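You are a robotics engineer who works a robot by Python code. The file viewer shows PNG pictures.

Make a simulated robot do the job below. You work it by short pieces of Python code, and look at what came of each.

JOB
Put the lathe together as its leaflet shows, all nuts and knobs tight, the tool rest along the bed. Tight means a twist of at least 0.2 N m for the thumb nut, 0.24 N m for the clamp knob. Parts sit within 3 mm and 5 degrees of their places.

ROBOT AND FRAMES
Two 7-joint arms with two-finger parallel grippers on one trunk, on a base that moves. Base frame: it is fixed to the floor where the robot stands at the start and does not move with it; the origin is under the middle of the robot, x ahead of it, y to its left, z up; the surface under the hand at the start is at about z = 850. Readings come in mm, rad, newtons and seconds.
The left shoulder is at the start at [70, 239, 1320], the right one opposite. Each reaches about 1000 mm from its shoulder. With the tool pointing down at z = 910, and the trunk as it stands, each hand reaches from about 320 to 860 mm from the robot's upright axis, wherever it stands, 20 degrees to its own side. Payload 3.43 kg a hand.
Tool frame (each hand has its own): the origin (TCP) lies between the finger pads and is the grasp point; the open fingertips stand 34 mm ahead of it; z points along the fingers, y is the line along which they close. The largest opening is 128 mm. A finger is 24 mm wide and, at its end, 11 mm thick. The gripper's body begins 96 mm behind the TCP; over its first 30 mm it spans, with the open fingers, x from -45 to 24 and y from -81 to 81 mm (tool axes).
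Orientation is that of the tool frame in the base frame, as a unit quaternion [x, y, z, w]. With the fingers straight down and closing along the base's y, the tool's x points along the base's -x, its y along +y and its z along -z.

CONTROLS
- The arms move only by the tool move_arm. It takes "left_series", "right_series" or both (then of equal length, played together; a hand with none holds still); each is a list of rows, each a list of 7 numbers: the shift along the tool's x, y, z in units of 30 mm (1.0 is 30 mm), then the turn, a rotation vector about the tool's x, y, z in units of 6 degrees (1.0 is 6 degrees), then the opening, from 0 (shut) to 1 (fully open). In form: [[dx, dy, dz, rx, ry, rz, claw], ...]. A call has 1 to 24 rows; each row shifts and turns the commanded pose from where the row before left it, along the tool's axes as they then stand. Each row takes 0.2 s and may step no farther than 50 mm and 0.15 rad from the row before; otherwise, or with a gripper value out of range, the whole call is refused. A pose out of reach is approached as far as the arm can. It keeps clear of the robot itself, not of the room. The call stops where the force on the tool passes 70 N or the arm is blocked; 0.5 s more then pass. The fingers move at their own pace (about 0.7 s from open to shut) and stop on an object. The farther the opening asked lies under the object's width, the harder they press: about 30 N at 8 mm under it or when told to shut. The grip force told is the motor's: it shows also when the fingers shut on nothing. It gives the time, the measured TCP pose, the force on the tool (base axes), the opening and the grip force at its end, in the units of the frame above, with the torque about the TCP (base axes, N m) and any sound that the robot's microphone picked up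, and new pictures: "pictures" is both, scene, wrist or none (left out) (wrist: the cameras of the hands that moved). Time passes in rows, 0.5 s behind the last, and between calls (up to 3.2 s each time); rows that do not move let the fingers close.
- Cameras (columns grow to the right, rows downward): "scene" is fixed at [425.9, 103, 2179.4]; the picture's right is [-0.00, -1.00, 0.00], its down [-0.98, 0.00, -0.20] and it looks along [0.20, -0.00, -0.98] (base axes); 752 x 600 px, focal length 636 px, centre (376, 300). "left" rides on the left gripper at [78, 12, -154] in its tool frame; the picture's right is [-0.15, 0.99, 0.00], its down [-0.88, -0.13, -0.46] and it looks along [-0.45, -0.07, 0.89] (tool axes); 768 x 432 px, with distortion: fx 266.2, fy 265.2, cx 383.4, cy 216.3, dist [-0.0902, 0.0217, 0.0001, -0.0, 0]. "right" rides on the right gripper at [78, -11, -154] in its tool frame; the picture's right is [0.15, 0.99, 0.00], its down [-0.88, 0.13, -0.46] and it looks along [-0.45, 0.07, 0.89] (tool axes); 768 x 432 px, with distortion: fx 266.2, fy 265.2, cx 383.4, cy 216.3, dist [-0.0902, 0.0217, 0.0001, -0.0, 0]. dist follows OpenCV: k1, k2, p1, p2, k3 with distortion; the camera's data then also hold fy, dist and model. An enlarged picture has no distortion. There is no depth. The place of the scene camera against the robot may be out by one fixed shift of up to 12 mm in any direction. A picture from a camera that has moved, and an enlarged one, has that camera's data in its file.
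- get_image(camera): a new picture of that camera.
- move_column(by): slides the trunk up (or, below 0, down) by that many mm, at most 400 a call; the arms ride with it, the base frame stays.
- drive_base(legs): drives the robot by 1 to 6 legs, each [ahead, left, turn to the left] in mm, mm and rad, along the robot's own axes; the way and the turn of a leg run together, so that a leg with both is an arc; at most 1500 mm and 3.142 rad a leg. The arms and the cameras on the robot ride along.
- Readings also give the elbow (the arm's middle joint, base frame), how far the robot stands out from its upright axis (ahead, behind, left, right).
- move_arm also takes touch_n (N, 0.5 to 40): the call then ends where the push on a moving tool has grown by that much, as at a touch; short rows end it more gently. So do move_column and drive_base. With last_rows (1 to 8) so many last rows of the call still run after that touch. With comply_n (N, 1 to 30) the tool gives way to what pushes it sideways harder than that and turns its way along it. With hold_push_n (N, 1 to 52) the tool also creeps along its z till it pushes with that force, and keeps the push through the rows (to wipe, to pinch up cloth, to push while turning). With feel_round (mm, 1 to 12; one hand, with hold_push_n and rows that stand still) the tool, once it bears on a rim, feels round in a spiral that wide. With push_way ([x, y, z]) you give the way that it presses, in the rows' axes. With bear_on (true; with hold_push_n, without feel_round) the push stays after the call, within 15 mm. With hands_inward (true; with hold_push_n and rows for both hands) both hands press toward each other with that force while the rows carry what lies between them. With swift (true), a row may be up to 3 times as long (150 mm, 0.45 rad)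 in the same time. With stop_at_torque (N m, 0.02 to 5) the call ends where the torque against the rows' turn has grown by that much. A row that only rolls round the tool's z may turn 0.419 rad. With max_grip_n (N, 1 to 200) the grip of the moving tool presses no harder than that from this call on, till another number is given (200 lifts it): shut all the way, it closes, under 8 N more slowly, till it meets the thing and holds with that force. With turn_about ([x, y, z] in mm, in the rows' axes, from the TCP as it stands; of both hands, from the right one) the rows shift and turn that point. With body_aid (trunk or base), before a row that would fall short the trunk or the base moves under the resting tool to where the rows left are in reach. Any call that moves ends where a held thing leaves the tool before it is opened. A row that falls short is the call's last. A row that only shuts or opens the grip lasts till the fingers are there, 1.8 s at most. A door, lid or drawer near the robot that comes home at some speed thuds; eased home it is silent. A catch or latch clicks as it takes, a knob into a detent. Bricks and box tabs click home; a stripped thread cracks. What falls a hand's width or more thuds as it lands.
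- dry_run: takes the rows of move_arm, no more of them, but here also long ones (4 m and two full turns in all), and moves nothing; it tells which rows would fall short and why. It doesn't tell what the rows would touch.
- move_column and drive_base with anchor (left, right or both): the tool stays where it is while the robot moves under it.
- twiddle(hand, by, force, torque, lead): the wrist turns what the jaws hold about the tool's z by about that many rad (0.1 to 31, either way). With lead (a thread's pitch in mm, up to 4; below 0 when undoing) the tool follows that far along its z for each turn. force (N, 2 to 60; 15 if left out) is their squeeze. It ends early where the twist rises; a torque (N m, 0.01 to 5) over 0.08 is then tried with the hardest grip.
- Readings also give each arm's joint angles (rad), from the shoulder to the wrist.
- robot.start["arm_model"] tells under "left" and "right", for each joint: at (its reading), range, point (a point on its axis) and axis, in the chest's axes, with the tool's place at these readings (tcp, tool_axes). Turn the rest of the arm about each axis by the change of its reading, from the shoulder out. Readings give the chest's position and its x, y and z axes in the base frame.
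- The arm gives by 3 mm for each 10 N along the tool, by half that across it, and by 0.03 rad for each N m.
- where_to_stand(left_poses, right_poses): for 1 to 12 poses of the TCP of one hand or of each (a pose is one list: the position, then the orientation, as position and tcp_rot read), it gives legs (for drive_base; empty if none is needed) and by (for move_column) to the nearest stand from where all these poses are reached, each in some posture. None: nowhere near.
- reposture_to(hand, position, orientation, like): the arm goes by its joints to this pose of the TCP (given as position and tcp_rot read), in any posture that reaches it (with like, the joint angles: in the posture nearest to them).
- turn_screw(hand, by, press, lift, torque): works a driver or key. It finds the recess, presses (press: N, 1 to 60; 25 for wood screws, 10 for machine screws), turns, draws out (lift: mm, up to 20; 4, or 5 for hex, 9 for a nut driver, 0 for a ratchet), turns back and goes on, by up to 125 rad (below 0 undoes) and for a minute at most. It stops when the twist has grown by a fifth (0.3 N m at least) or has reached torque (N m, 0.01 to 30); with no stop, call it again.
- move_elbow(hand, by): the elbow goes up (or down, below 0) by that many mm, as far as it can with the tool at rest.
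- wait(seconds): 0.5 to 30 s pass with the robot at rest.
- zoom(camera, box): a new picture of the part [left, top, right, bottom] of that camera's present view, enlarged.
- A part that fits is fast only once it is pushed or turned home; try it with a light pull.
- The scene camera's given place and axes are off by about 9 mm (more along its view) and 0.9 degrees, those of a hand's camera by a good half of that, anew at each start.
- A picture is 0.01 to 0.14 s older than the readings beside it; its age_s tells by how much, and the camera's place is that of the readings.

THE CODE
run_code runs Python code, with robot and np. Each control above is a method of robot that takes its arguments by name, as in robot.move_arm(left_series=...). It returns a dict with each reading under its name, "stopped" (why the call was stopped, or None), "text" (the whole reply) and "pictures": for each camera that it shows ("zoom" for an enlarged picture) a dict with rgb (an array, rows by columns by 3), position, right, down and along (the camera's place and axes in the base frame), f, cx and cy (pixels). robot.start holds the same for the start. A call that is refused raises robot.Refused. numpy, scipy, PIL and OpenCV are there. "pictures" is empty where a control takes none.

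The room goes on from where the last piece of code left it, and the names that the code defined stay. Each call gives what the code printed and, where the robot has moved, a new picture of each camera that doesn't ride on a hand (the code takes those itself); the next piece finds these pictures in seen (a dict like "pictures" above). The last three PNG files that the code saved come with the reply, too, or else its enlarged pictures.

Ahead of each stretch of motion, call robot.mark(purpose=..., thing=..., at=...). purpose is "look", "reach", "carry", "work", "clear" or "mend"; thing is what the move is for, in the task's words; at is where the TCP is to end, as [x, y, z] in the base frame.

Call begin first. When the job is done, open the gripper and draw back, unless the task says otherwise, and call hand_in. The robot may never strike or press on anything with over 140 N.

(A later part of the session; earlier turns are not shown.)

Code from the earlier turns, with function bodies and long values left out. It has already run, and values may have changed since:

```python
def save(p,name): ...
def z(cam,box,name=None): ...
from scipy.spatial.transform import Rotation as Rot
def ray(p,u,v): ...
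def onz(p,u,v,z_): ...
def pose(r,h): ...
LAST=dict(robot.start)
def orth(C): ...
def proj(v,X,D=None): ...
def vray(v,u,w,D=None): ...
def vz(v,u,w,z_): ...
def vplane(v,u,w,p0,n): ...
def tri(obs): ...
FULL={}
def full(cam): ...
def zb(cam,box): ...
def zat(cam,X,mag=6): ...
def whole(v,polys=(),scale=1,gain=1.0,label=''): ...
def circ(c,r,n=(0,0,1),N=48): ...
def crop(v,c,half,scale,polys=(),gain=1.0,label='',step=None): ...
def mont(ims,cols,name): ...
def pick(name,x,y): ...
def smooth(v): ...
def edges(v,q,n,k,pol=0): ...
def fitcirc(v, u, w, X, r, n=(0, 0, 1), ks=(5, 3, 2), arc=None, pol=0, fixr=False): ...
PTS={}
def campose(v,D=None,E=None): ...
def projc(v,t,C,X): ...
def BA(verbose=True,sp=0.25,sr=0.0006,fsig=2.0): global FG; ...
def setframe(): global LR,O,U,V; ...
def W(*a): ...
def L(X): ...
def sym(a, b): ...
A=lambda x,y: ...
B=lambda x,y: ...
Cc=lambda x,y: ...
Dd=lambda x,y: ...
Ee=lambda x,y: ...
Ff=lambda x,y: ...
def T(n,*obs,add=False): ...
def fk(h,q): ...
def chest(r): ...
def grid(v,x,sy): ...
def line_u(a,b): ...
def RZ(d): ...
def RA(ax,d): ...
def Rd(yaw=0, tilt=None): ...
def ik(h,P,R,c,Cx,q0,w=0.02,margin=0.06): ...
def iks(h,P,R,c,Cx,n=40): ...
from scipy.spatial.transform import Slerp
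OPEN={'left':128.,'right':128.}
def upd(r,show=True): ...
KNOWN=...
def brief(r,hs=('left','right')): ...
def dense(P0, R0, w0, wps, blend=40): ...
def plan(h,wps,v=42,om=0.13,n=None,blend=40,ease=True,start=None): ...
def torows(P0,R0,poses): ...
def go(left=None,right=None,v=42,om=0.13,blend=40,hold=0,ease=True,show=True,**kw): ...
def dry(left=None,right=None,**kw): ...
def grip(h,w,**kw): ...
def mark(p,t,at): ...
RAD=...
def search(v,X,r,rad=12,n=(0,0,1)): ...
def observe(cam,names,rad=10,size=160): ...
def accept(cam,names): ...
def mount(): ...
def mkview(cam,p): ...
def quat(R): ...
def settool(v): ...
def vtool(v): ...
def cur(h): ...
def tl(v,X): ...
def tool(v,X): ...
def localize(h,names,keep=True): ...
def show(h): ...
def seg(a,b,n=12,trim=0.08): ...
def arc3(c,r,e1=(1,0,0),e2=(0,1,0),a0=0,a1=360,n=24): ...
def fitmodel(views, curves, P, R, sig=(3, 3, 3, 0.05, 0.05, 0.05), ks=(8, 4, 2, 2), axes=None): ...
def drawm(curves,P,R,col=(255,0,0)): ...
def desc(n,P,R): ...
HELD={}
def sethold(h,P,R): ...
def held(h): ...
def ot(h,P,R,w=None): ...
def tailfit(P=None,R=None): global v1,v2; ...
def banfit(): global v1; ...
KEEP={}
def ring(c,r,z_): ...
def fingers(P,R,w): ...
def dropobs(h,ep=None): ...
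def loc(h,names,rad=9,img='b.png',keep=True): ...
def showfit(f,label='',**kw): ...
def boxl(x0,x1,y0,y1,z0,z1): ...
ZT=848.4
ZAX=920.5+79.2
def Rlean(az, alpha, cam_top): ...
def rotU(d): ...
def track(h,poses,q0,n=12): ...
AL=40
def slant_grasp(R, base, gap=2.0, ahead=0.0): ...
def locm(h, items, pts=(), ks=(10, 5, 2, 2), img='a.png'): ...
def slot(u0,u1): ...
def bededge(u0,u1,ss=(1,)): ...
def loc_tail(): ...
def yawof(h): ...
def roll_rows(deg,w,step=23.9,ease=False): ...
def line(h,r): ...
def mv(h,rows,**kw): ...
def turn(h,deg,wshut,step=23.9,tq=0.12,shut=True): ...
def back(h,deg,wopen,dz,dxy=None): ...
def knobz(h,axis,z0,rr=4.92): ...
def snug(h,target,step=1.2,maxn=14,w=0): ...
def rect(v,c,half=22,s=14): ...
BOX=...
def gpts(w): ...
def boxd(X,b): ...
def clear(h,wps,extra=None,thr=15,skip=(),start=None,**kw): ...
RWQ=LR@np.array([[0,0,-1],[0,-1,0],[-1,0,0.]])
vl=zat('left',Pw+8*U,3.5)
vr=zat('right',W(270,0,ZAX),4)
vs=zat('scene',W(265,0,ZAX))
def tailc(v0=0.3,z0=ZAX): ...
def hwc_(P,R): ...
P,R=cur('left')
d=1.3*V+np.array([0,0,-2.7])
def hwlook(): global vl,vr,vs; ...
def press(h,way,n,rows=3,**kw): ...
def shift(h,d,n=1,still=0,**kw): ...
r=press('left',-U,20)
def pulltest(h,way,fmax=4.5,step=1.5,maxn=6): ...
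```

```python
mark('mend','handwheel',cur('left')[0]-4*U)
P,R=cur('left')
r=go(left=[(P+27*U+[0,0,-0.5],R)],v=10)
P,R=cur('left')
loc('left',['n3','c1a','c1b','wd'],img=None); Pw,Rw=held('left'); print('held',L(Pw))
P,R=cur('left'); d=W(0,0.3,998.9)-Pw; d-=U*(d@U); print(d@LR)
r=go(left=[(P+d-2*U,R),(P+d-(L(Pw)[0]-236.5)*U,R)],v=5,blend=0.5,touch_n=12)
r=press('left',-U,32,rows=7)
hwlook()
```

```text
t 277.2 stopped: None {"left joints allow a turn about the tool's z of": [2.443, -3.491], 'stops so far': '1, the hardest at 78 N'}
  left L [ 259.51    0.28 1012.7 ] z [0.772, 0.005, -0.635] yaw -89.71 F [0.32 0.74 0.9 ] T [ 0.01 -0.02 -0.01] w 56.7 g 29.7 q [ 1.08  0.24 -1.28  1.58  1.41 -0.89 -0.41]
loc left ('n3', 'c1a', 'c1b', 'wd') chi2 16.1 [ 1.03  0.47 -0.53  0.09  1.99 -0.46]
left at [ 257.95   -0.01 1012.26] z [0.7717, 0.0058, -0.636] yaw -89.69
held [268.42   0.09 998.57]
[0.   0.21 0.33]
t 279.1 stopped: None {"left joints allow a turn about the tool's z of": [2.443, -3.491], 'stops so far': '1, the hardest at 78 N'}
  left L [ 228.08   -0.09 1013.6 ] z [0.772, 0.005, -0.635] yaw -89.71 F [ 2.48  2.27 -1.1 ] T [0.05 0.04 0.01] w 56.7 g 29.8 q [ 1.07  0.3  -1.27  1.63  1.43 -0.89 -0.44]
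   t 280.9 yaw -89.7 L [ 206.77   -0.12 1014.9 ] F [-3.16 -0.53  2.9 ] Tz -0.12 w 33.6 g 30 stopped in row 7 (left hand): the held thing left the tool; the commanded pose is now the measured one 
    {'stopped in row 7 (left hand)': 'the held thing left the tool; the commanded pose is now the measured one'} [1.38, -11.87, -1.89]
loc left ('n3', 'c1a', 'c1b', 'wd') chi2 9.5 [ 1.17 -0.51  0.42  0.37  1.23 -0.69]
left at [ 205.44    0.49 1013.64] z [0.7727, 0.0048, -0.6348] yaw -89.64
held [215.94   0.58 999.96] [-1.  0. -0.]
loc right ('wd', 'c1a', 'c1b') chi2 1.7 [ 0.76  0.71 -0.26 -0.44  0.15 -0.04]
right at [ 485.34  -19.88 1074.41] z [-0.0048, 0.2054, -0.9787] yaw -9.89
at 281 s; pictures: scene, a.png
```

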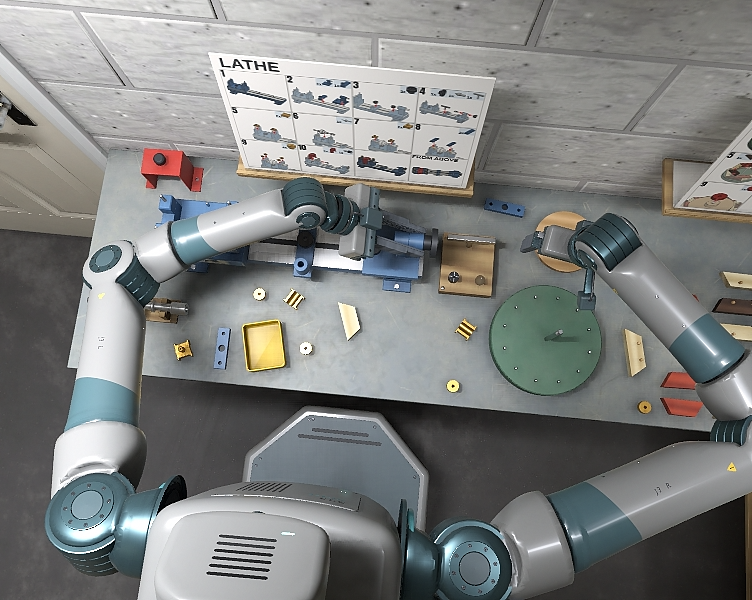

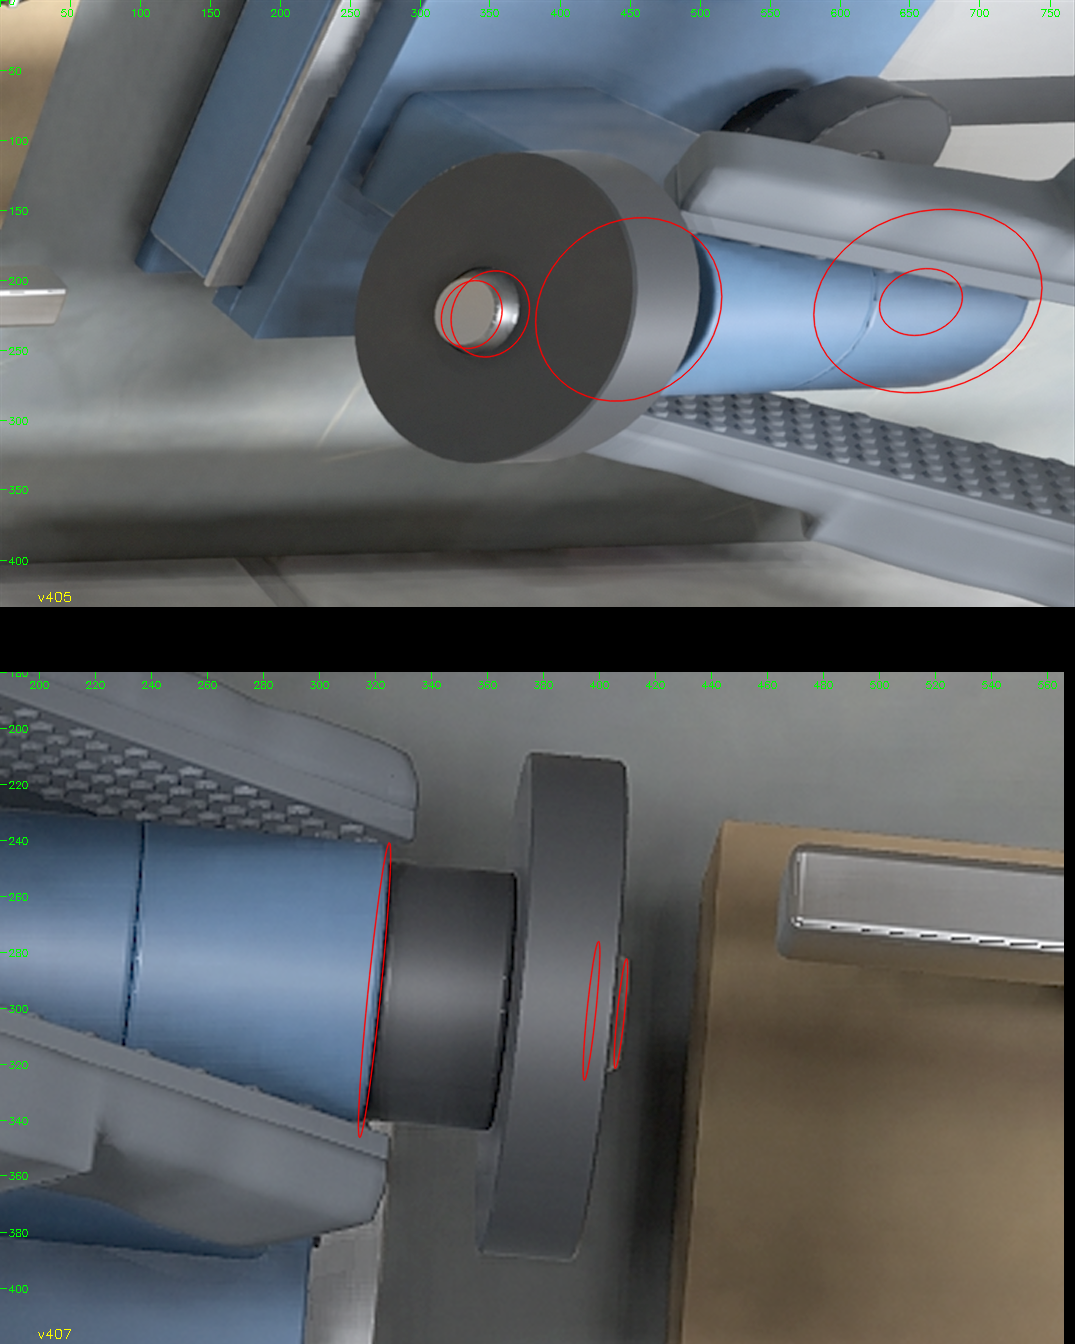

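```python
r=grip('left',68)
P,R=cur('left'); Pg=W(228.8,0.3,1012.6)
r=go(left=[(Pg,R,68)],v=10,touch_n=5)
r=grip('left',0)
mark('work','handwheel',Pg)
for i in range(2):
    r=shift('left',1.5*U,still=2); print(np.array(r.get('left_mean force'))@LR)
    if np.array(r['left_force'])@U<-4: break
hwlook()
```

```text
t 282.3 stopped: None {"left joints allow a turn about the tool's z of": [2.443, -3.491], 'stops so far': '1, the hardest at 78 N'}
  left L [ 206.96   -0.1  1014.6 ] z [0.772, 0.002, -0.635] yaw -89.83 F [-0.03  0.3  -0.5 ] T [-0.01 -0.01 -0.05] w 67.9 g 0.0 q [ 1.06  0.34 -1.25  1.65  1.46 -0.91 -0.47]
t 283.8 stopped: None {"left joints allow a turn about the tool's z of": [2.443, -3.491], 'stops so far': '1, the hardest at 78 N'}
  left L [ 229.41    0.65 1011.2 ] z [0.772, 0.005, -0.635] yaw -89.71 F [0.09 0.11 0.4 ] T [0.03 0.02 0.  ] w 67.9 g 0.1 q [ 1.06  0.29 -1.26  1.62  1.44 -0.9  -0.45]
t 284.8 stopped: None {"left joints allow a turn about the tool's z of": [2.443, -3.491], 'stops so far': '1, the hardest at 78 N'}
  left L [ 229.74    0.38 1011.2 ] z [0.772, 0.005, -0.636] yaw -89.25 F [-1.48 -0.26 -0.3 ] T [-0.02  0.02  0.  ] w 53.2 g 29.5 q [ 1.06  0.29 -1.26  1.62  1.43 -0.9  -0.44]
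   t 285.5 yaw -89.2 L [ 230.76    1.19 1012.5 ] F [ 0.71 -0.03  0.6 ] Tz 0.00 w 53.1 g 29  
[ 0.1  -0.22 -0.25]
   t 286.2 yaw -89.1 L [ 232.16    0.33 1011.3 ] F [-0.98 -1.21  0.7 ] Tz -0.03 w 52.6 g 30  
[ 0.07 -0.58 -0.03]
loc left ('n3', 'c1a', 'c1b') chi2 2.9 [ 1.1   0.14  0.12  0.17  0.78 -0.19]
left at [ 231.44    0.84 1011.22] z [0.7713, 0.0037, -0.6365] yaw -89.17
held [241.9    0.89 997.52] [-1.  0. -0.]
loc right ('wd', 'c1a', 'c1b') chi2 5.5 [ 1.31  1.94  0.78 -0.68  0.55 -0.37]
right at [ 486.67  -19.87 1074.37] z [-0.0063, 0.2048, -0.9788] yaw -9.94
at 286 s; pictures: scene, a.png
```

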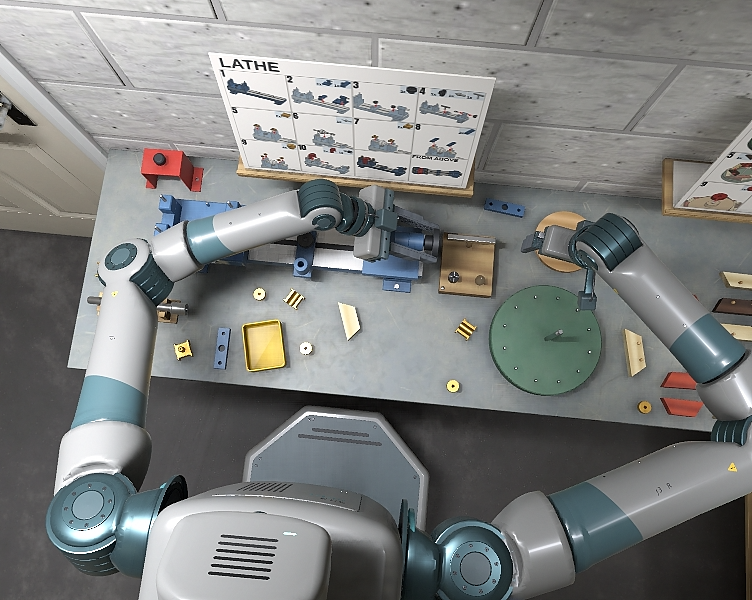

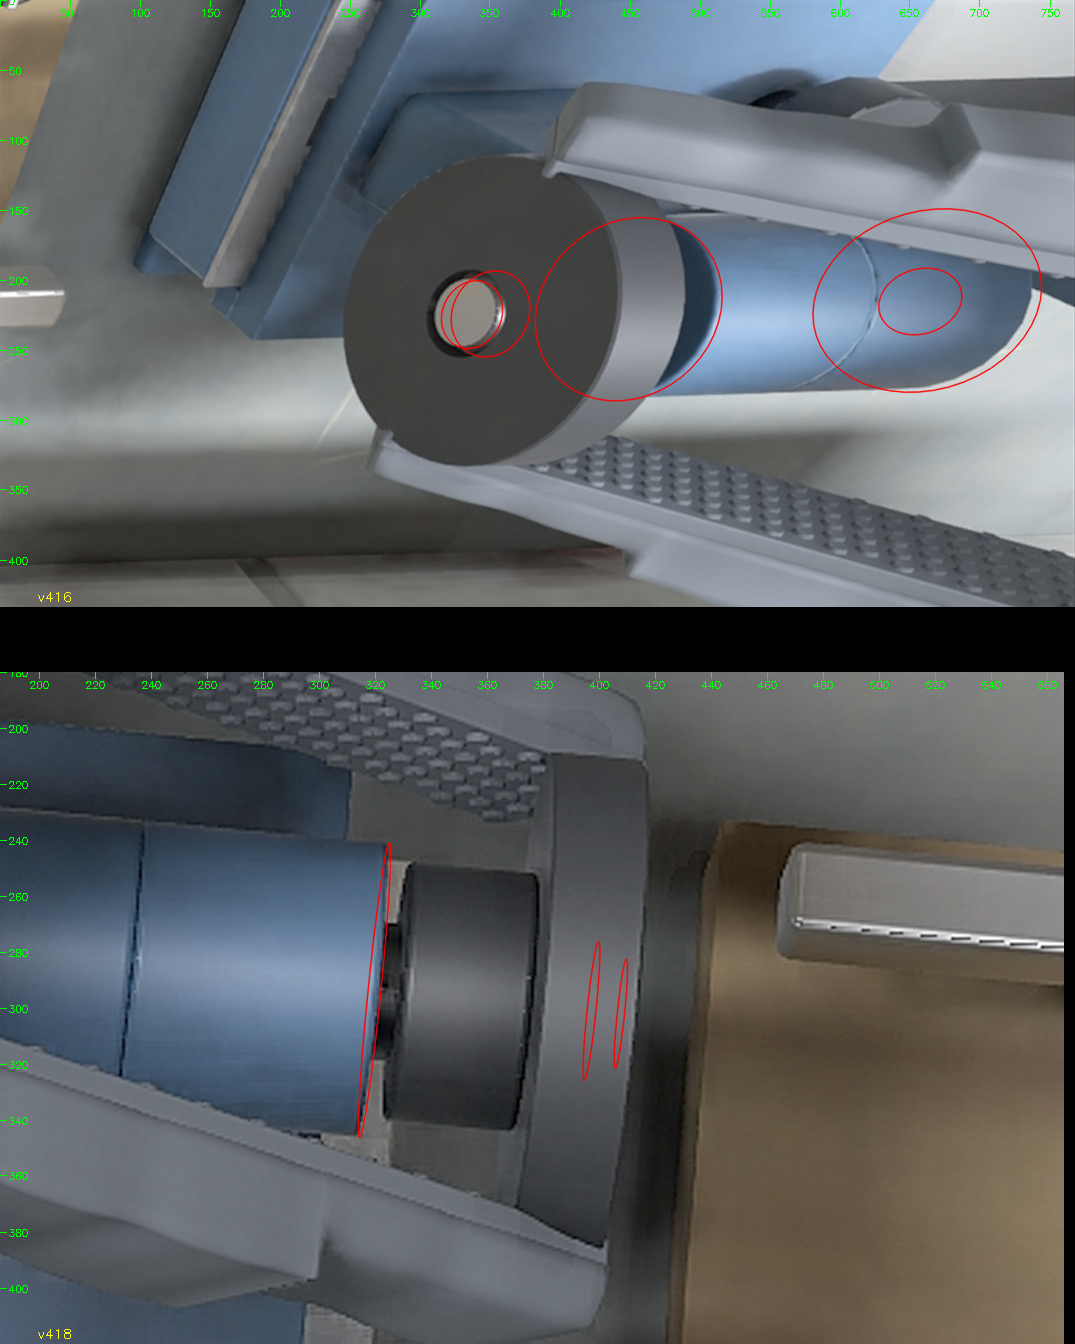

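```python
mark('carry','handwheel',cur('left')[0]-3*U)
r=shift('left',-7*U,n=4,touch_n=7)
full('scene'); vs=zat('scene',W(255,0,ZAX)); im=crop(vs,(376,300),(190,120),2.8,tailc(),gain=1.4)
BOX['hw']=(237,263,-29,29,970,1029)
tc=PTS['tc tip']; dc=PTS['dc tip']; ZH=873.3
pc=[circ(np.r_[tc[:2],z_],10) for z_ in (ZH,ZH+12)]+[circ(np.r_[dc[:2],z_],10) for z_ in (ZH,ZH+18)]+[tc,dc]
mont([im,whole(KEEP['cent'],pc,scale=1.4,gain=1.3)],1,'a.png')
Rtp=Rlean(60,AL,True); tcb=np.r_[tc[:2],ZH]; Ptp=slant_grasp(Rtp,tcb,2.5,-1.0); Ht=Ptp-50*Rtp[:,2]
P,R=cur('left'); mid=Slerp([0,1],Rot.from_matrix([R,Rtp])); print(np.degrees(Rot.from_matrix(R.T@Rtp).as_rotvec()))
wl=[(P-75*R[:,2],R,68),(W(230,-110,1075),mid(0.5).as_matrix(),55),(Ht-60*Rtp[:,2],Rtp,40),(Ht,Rtp,40)]
OPEN['left']=68; clear('left',wl+[(Ptp,Rtp,36)],blend=30); OPEN['left']=0
dry(left=wl+[(Ptp,Rtp,36)])
```

```text
t 287.3 yaw -89.4 L [ 229.83    0.49 1012.  ] F [4.89 1.32 0.  ] Tz -0.02 w 52.6 g 29  
[ 11.86  52.55 128.34]
clearance [(('finger', 'disc'), (-1.5, [361.0, -47.0, 910.0])), (('finger', 'holder'), (1.8, [361.0, -47.0, 910.0])), (('finger', 'tc'), (3.9, [361.0, -47.0, 910.0])), (('finger', 'hw'), (4.8, [226.0, -0.0, 1015.0])), (('finger', 'dc'), (8.6, [361.0, -47.0, 910.0])), (('finger', 'barrel'), (13.1, [180.0, -7.0, 1056.0]))]
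every row is in reach
at 287 s; pictures: scene, a.png
```

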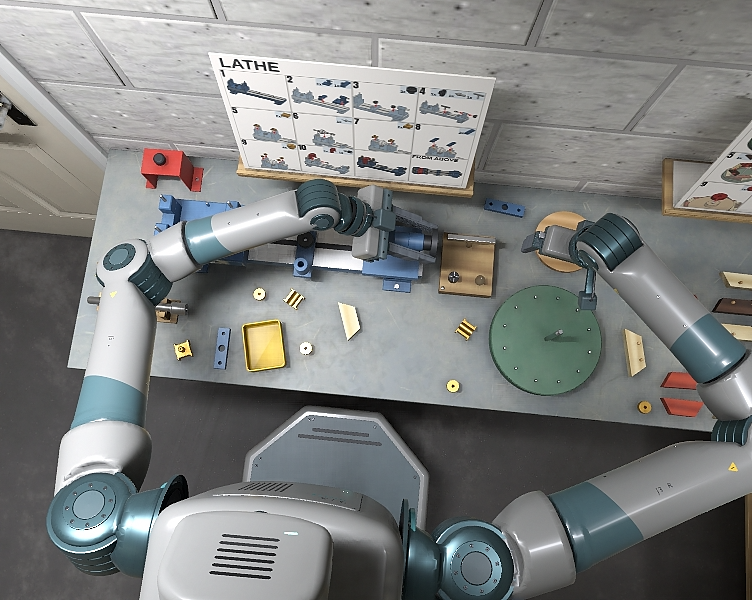

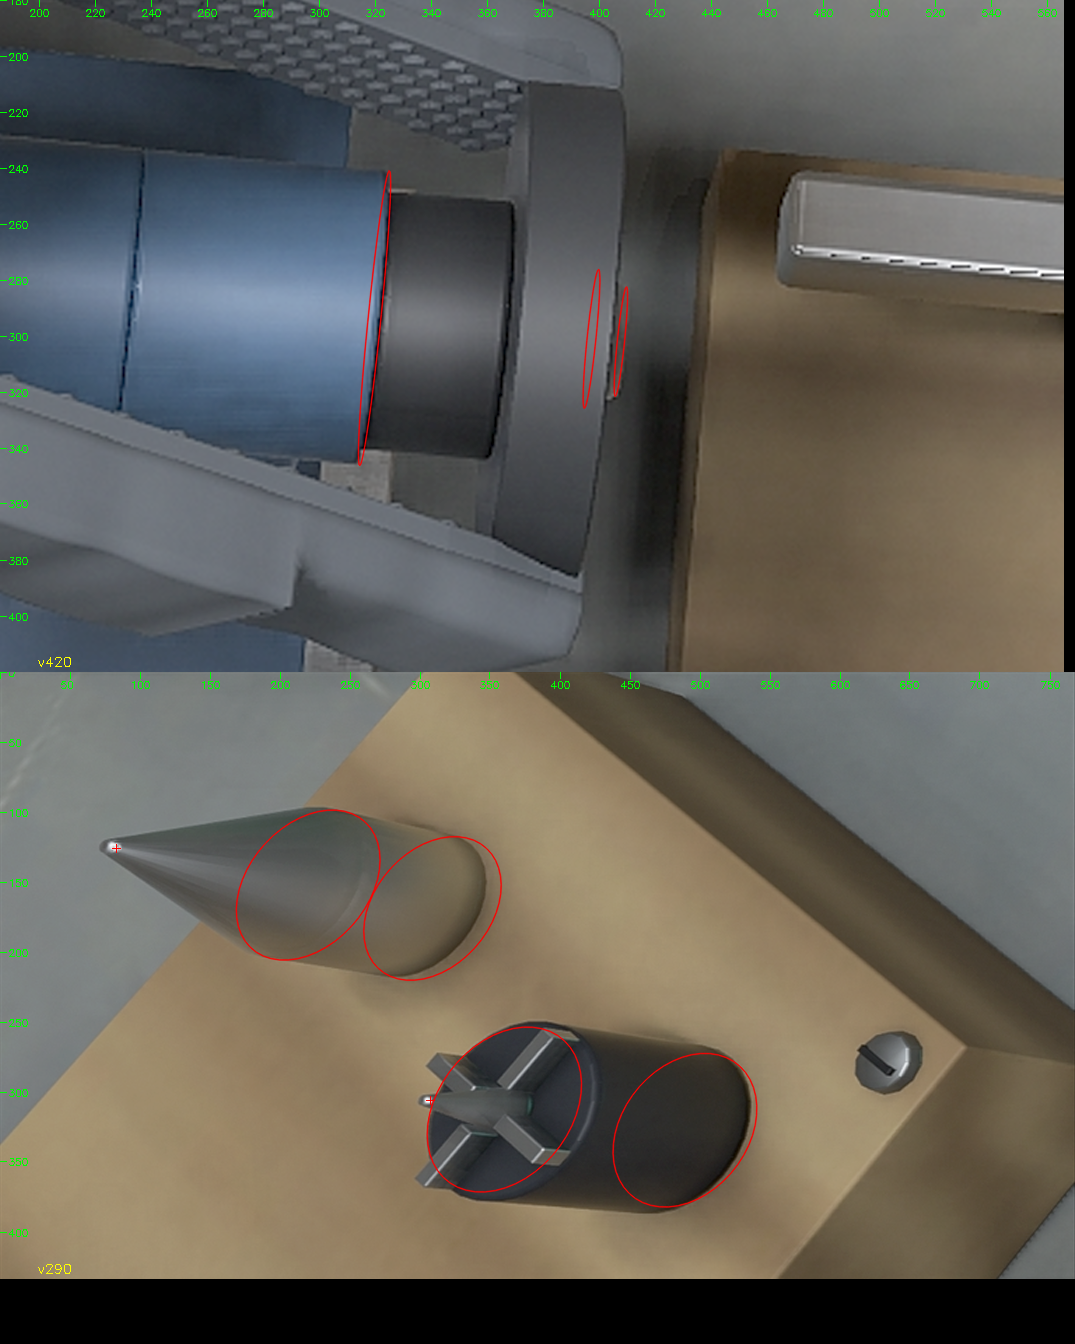

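```python
ZH=874.5; tcb=np.r_[tc[:2],ZH]; Ptp=slant_grasp(Rtp,tcb,2.0,0.0); Ht=Ptp-45*Rtp[:,2]
P,R=cur('left'); mark('clear','handwheel',P-75*R[:,2])
r=grip('left',70)
wl=[(P-80*R[:,2],R,70),(W(230,-110,1078),mid(0.5).as_matrix(),55),(Ht-60*Rtp[:,2],Rtp,40),(Ht,Rtp,40)]
mark('reach','tail centre',Ptp)
r=go(left=wl,v=40,om=0.145,blend=30)
loc('left',['c1a','c1b','wd','n3'])
vl=zat('left',tcb+[0,0,10],5); full('scene'); vs=zat('scene',W(255,0,ZAX))
pc=[circ(np.r_[tc[:2],z_],10) for z_ in (ZH,ZH+11)]+[tc]
mont([whole(FULL['left']),whole(vl,pc,gain=1.3),crop(vs,(376,300),(190,108),2,tailc(),gain=1.4)],1,'a.png')
```

```text
t 288.3 stopped: None {"left joints allow a turn about the tool's z of": [2.443, -3.491], 'stops so far': '1, the hardest at 78 N'}
  left L [ 228.52   -0.45 1011.6 ] z [0.774, 0.004, -0.633] yaw -89.37 F [-0.44  0.36 -0.3 ] T [-0.01 -0.02 -0.01] w 69.7 g 0.1 q [ 1.06  0.3  -1.26  1.62  1.44 -0.9  -0.45]
t 293.6 stopped: None {"left joints allow a turn about the tool's z of": [1.92, -2.967], 'stops so far': '1, the hardest at 78 N'}
  left L [344.24 -71.38 944.8 ] z [0.317, 0.561, -0.765] yaw 149.89 F [ 0.45 -0.46 -0.9 ] T [-0.01  0.04 -0.05] w 40.2 g 0.0 q [ 1.47 -0.25 -2.01  1.67  0.66 -1.2  -1.39]
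loc left ('c1a', 'c1b', 'wd') chi2 1.2 [ 0.16  0.46 -0.   -0.39  0.27  0.17]
left at [344.12 -71.91 944.59] z [0.3175, 0.5593, -0.7658] yaw 149.90
at 294 s; pictures: scene, b.png, a.png
```

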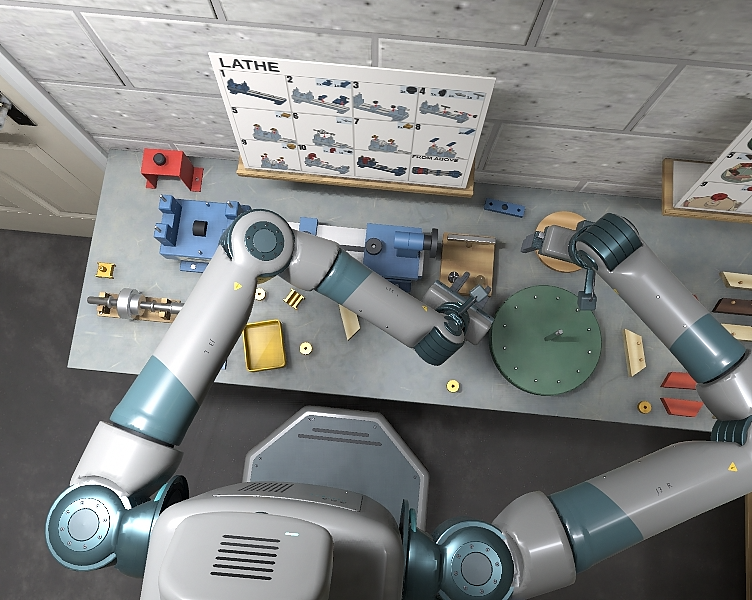

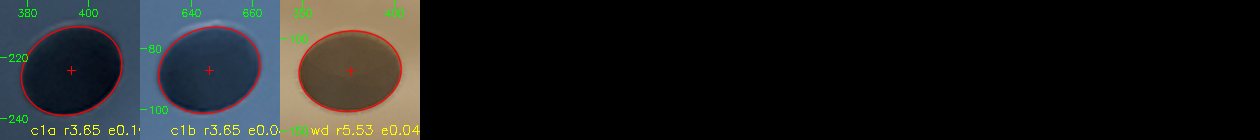

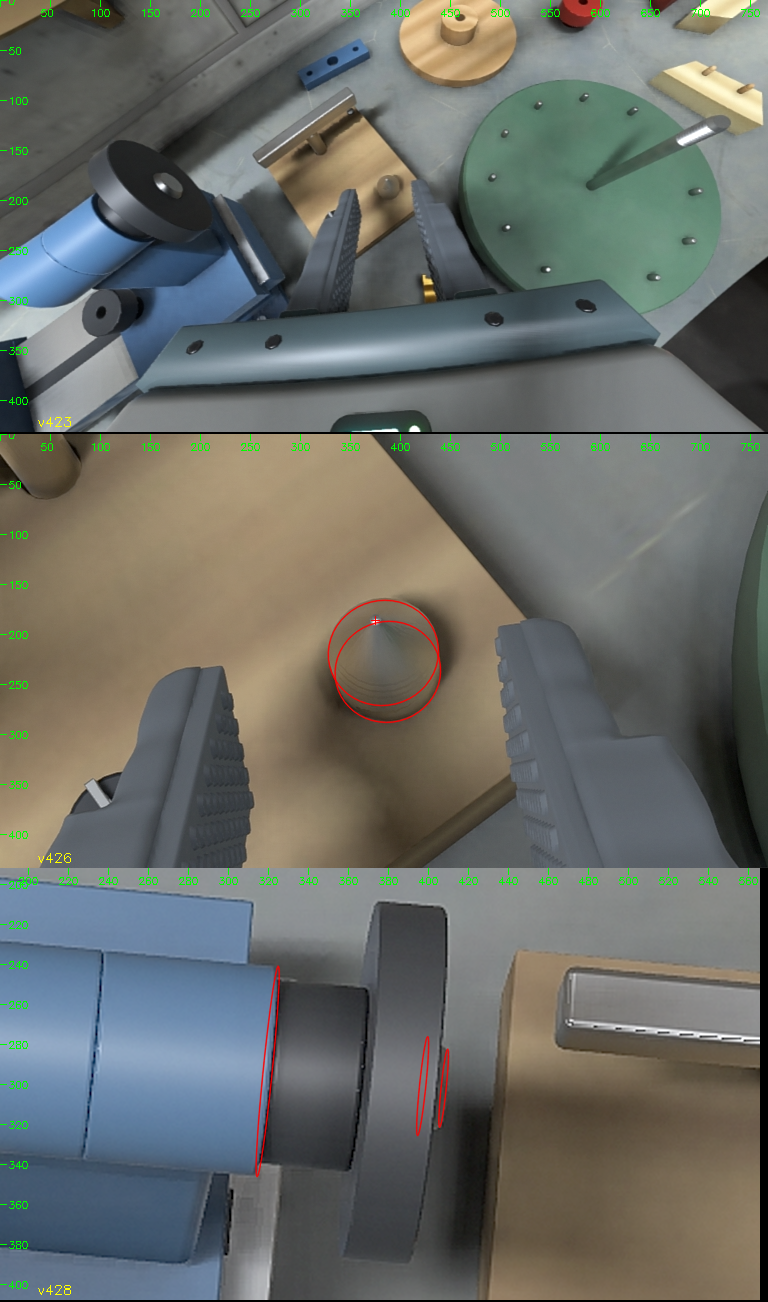

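```python
r=go(left=[(Ptp-20*Rtp[:,2],Rtp,36),(Ptp,Rtp,34)],v=12,blend=3,touch_n=6)
loc('left',['c1a','c1b','wd'])
if not r['stopped']:
    r=grip('left',0); loc('left',['c1a','c1b','wd'])
vl=zat('left',tcb+[0,0,10],6)
mont([whole(vl,pc,scale=1.4,gain=1.3)],1,'a.png')
```

```text
t 296.0 stopped: None {"left joints allow a turn about the tool's z of": [1.745, -2.793], 'stops so far': '1, the hardest at 78 N'}
  left L [361.57 -43.92 911.2 ] z [0.321, 0.558, -0.765] yaw 150.32 F [0.19 0.12 0.5 ] T [ 0.01 -0.08  0.  ] w 34.4 g 0.0 q [ 1.39 -0.28 -2.03  1.5   0.63 -1.1  -1.46]
loc left ('c1a', 'c1b', 'wd') chi2 2.7 [ 0.66  0.92  0.52 -0.45  0.61 -0.08]
left at [361.21 -44.62 910.54] z [0.3205, 0.5583, -0.7652] yaw 150.25
t 296.5 stopped: None {"left joints allow a turn about the tool's z of": [1.745, -2.793], 'stops so far': '1, the hardest at 78 N'}
  left L [361.88 -43.99 911.  ] z [0.321, 0.557, -0.766] yaw 150.20 F [-0.22  0.18  0.5 ] T [-0.01 -0.03  0.01] w 18.7 g 29.8 q [ 1.39 -0.28 -2.03  1.5   0.63 -1.1  -1.46]
loc left ('c1a', 'c1b', 'wd') chi2 3.2 [ 0.45  0.92  1.02 -0.37  0.71 -0.01]
left at [361.42 -44.62 910.4 ] z [0.3203, 0.5572, -0.7661] yaw 150.22
at 297 s; pictures: scene, b.png, a.png
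```

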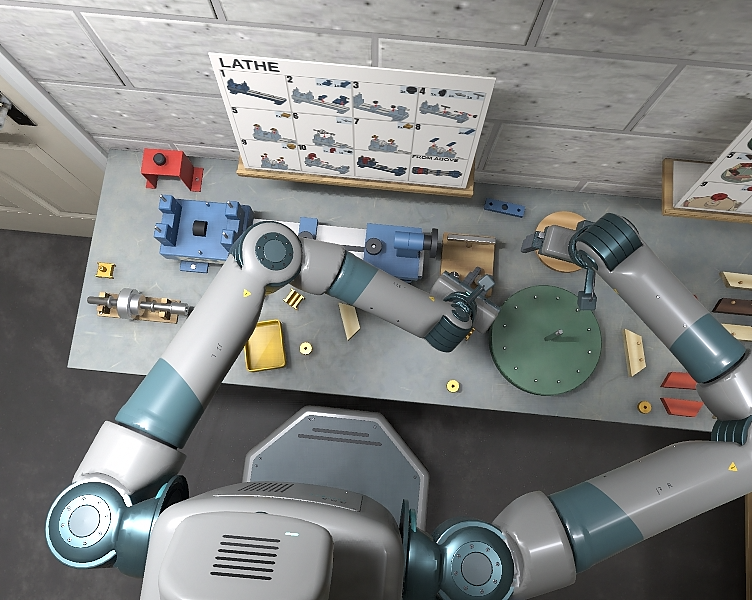

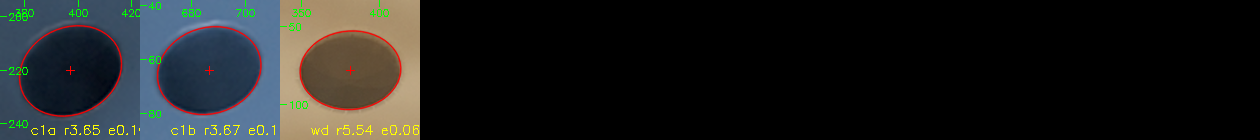

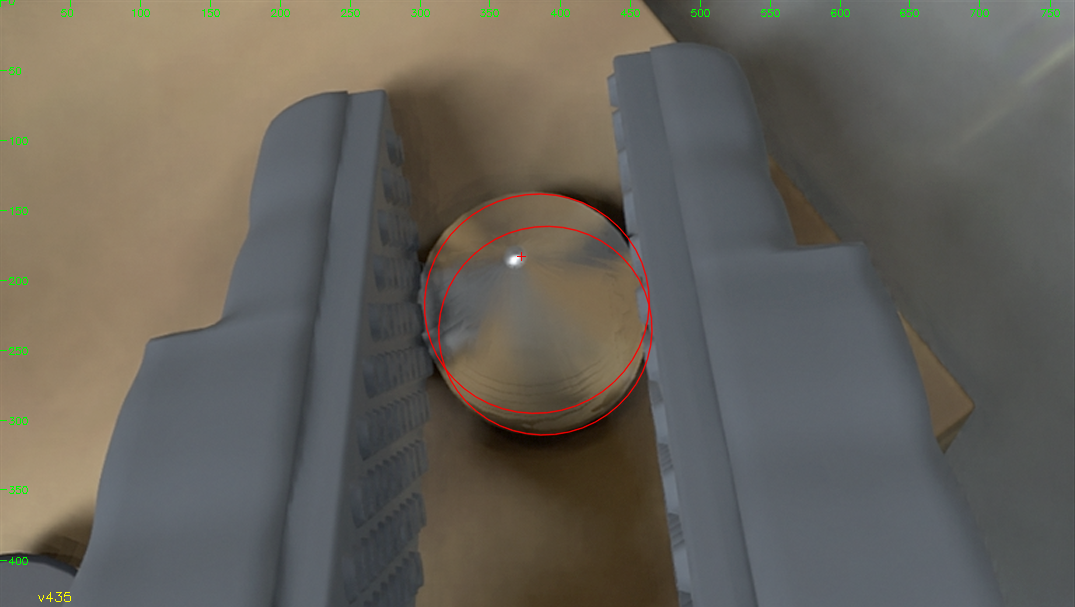

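```python
def objframe(R):
    a_=R[:,2].copy(); a_[2]=0; a_/=np.linalg.norm(a_); return np.stack([a_,np.cross([0,0,1],a_),[0,0,1]],1)
sethold('left',tcb,objframe(Rtp)); HELD['left'][0][1]=0; print(HELD['left'])
TC_TIP_REF=pick('a.png',514,259)
mark('carry','tail centre',W(160,0,1013))
P,R=cur('left'); r=go(left=[(P+[0,0,42],R)],v=10,touch_n=10)
loc('left',['c1a','c1b','wd']); loc('right',['wd','c1a','c1b'],img=None)
Pt,Rt=held('left'); vr=zat('right',Pt,6)
def tcc(P,R,sh=24): return [(circ(P+R[:,2]*z_,r_,R[:,2]),(255,0,0)) for z_,r_ in((0,10),(11,10),(27.5,.5),(-sh,5.8))]
mont([whole(vr,tcc(Pt,Rt),scale=1.4,gain=1.3),whole(zat('left',Pt+[0,0,10],6),tcc(Pt,Rt),scale=1.4,gain=1.3)],1,'a.png')
```

```text
(array([-14.34,   0.  ,  34.83]), array([[ 0.77,  0.  ,  0.64],
       [ 0.  , -1.  ,  0.  ],
       [ 0.64,  0.  , -0.77]]))
t 298.8 stopped: None {"left joints allow a turn about the tool's z of": [1.745, -2.793], 'stops so far': '1, the hardest at 78 N'}
  left L [360.14 -45.58 953.3 ] z [0.321, 0.557, -0.766] yaw 150.20 F [ 0.49  0.15 -1.6 ] T [ 0.   -0.01 -0.01] w 18.7 g 30.0 q [ 1.46 -0.26 -1.98  1.57  0.69 -1.15 -1.47]
loc left ('c1a', 'c1b', 'wd') chi2 1.6 [ 0.71  0.7   0.52 -0.25  0.46 -0.14]
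left at [360.17 -45.45 952.2 ] z [0.3201, 0.5559, -0.7671] yaw 150.24
loc right ('wd', 'c1a', 'c1b') chi2 3.7 [ 1.07  1.58  0.5  -0.59  0.41 -0.28]
right at [ 486.56  -19.85 1074.19] z [-0.0061, 0.2051, -0.9787] yaw -9.95
at 299 s; pictures: scene, b.png, a.png
```

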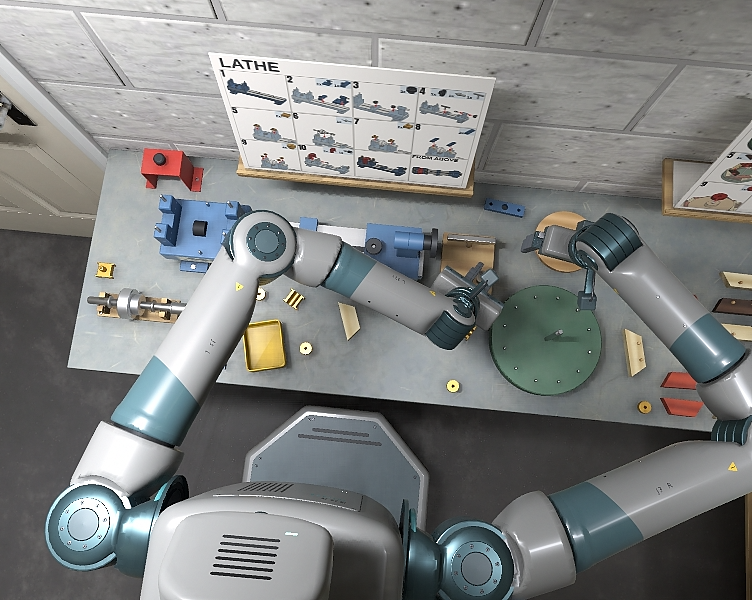

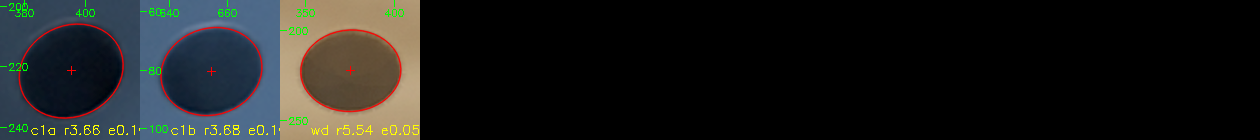

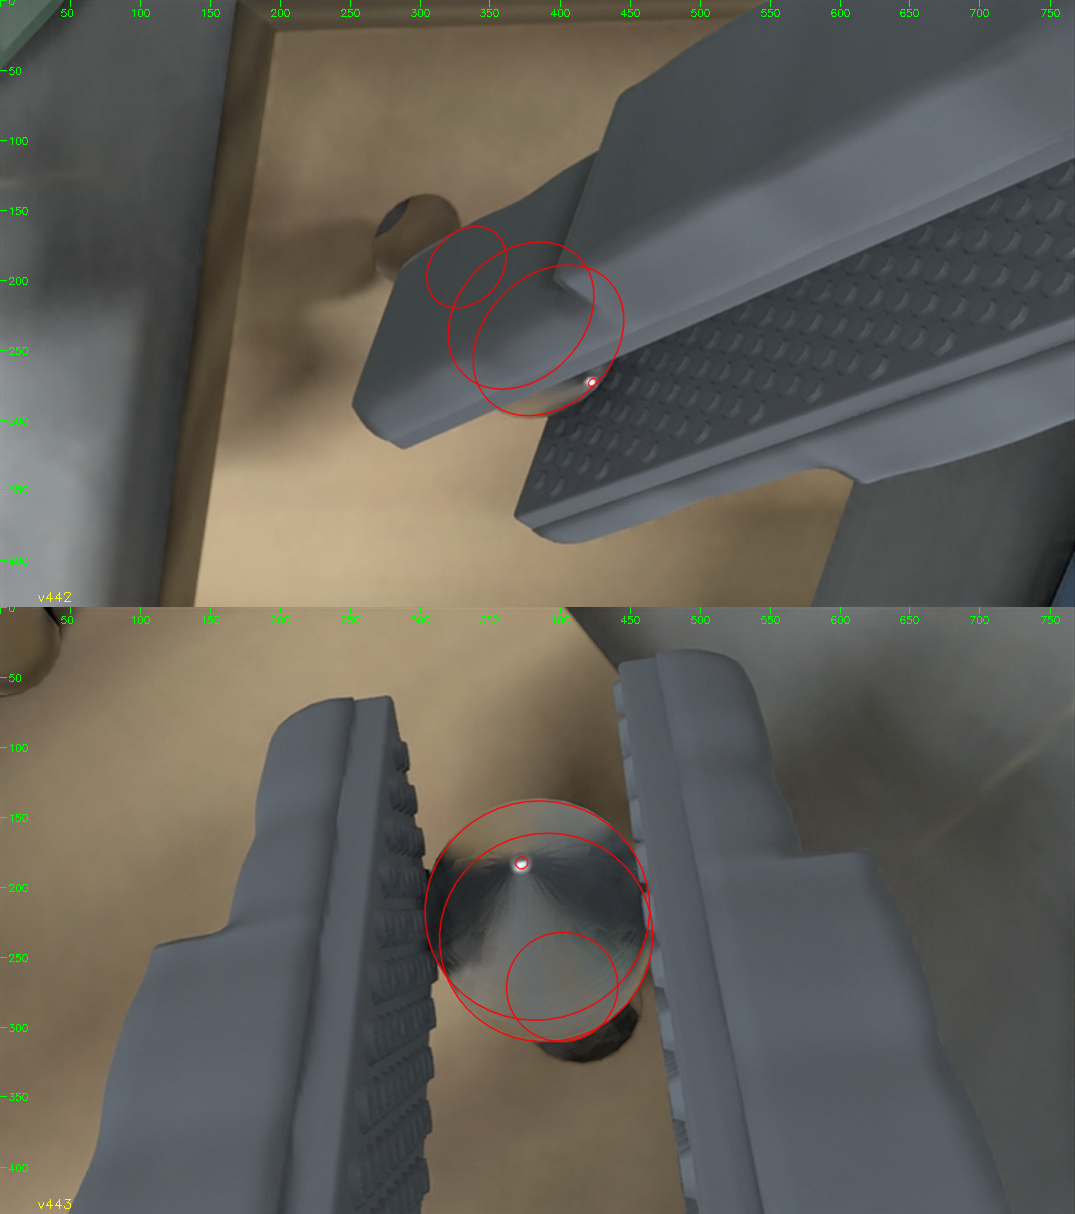

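```python
TCP_=np.concatenate([circ((0,0,z_),r_,N=12) for z_,r_ in((0,10),(11,10),(28,.5),(-26,6),(-13,6))])
mid=Slerp([0,1],Rot.from_matrix([Rt,RWQ])); ZBORE=999.2
wl=[ot('left',Pt+[0,0,40]-20*V-10*U,Rt),ot('left',W(250,-125,1020),mid(0.45).as_matrix()),ot('left',W(140,-55,1015),mid(0.93).as_matrix()),ot('left',W(138,0.3,1003),RWQ),ot('left',W(148,0.3,ZBORE),RWQ)]
BOX['tc']=(0,0,0,0,0,0); BOX['disc']=(420,630,-262,-28,ZT,885)
clear('left',wl,TCP_,blend=25); rl=dry(left=wl+[ot('left',W(181,0.3,ZBORE),RWQ)])
```

```text
clearance [(('part', 'barrel'), (6.0, [112.0, 0.0, 1011.0])), (('part', 'tcol'), (13.4, [112.0, 0.0, 1011.0]))]
every row is in reach
at 299 s; pictures: scene
```

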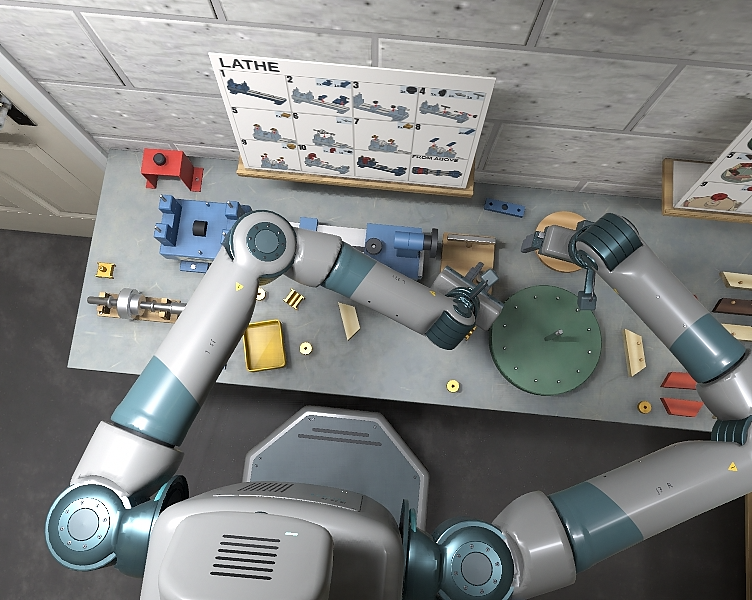

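```python
r=go(left=wl,v=40,om=0.145,blend=25)
PTS['kn2']=W(139.9,0,944.5); RAD['kn2']=4.92
loc('left',['c1a','c1b','wd','n3','kn2'])
Pt,Rt=held('left'); print(L(Pt),LR.T@Rt[:,2])
vl=zat('left',Pt+15*U,6); full('scene'); vs=zat('scene',W(165,0,ZAX))
def tailc(v0=0.3,z0=ZBORE): return [(circ(W(180.6,v0,z0),r_,U),(0,255,255)) for r_ in (17,6.2)]
mont([whole(vl,tcc(Pt,Rt)+tailc(),scale=1.4,gain=1.3),crop(vs,(376,300),(190,120),2.8,tcc(Pt,Rt)+tailc(),gain=1.3)],1,'a.png')
```

```text
t 303.3 stopped: None {"left joints allow a turn about the tool's z of": [2.269, -3.665], 'stops so far': '1, the hardest at 78 N'}
  left L [ 112.12    2.13 1011.6 ] z [0.762, -0.003, -0.648] yaw -90.57 F [ 0.37 -0.66 -0.7 ] T [-0.    0.04 -0.01] w 18.7 g 29.4 q [ 1.04  0.53 -1.21  1.73  1.58 -0.94 -0.61]
loc left ('c1a', 'c1b', 'wd', 'n3') chi2 2.7 [ 0.2   0.61  0.7   0.22  0.44 -0.15]
left at [ 112.03    2.65 1011.19] z [0.7631, -0.0012, -0.6463] yaw -90.50
[147.88   2.53 999.62] [-1.    0.01  0.  ]
at 303 s; pictures: scene, b.png, a.png
```

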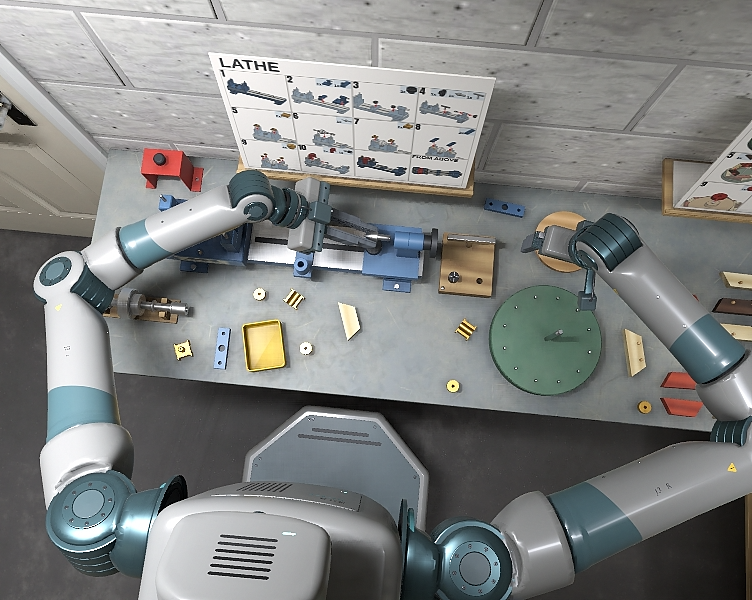

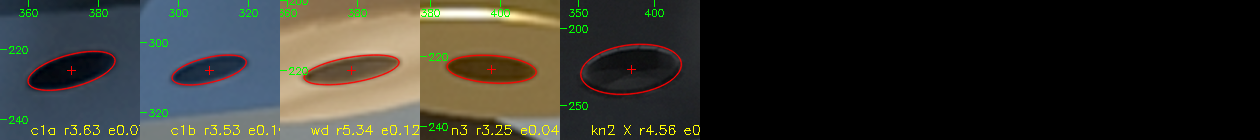

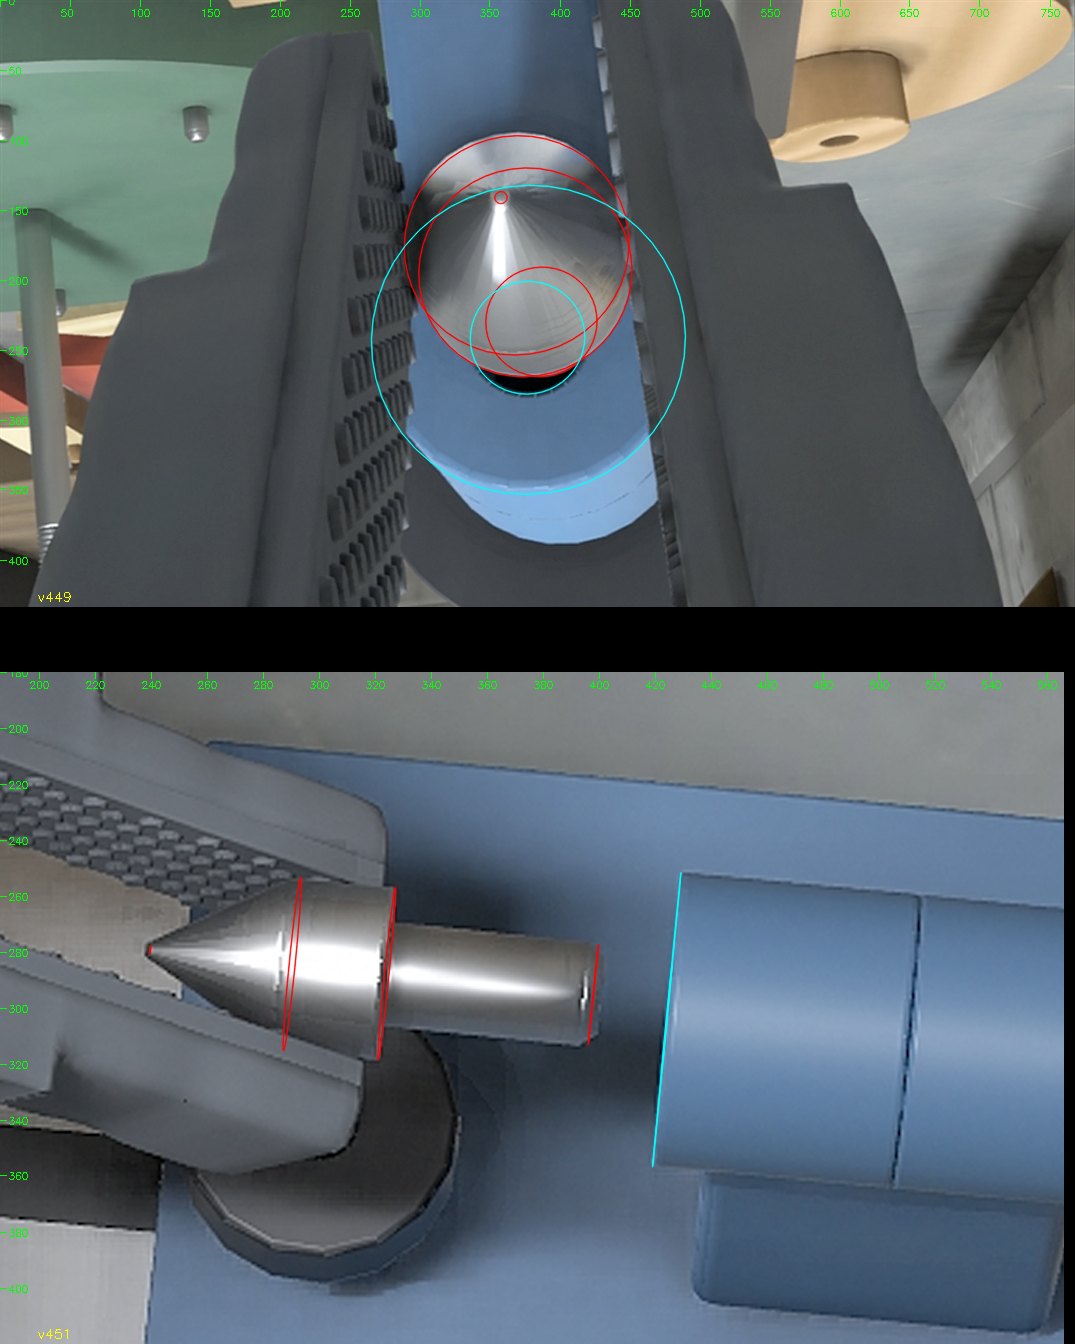

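```python
r=go(left=[ot('left',W(151,0.3,ZBORE),RWQ),ot('left',W(182,0.3,ZBORE),RWQ)],v=3,om=0.01,blend=0.5,touch_n=7)
def tclook():
    global vl,vs
    loc('left',['c1a','c1b','wd','n3'],img=None); Pt,Rt=held('left'); print('held',L(Pt),LR.T@Rt[:,2])
    vl=zat('left',Pt+10*U,6); full('scene'); vs=zat('scene',W(170,0,ZAX))
    mont([whole(vl,tcc(Pt,Rt)+tailc(),scale=1.4,gain=1.3),crop(vs,(376,300),(190,120),2.8,tcc(Pt,Rt)+tailc(),gain=1.3)],1,'a.png')
tclook()
```

```text
t 306.2 stopped: None {"left joints allow a turn about the tool's z of": [2.443, -3.491], 'stops so far': '1, the hardest at 78 N'}
  left L [ 144.8     0.13 1010.1 ] z [0.769, -0.001, -0.639] yaw -89.42 F [-1.68  1.63 -0.7 ] T [-0.    0.03  0.04] w 18.7 g 29.9 q [ 1.04  0.47 -1.22  1.72  1.52 -0.93 -0.54]
loc left ('c1a', 'c1b', 'wd', 'n3') chi2 4.2 [ 1.02  0.49  0.26  0.06  0.88 -0.25]
left at [ 144.49    0.31 1009.74] z [0.7694, 0.0002, -0.6388] yaw -89.34
held [180.45   0.42 998.52] [-1.   -0.   -0.01]
at 306 s; pictures: scene, a.png
```

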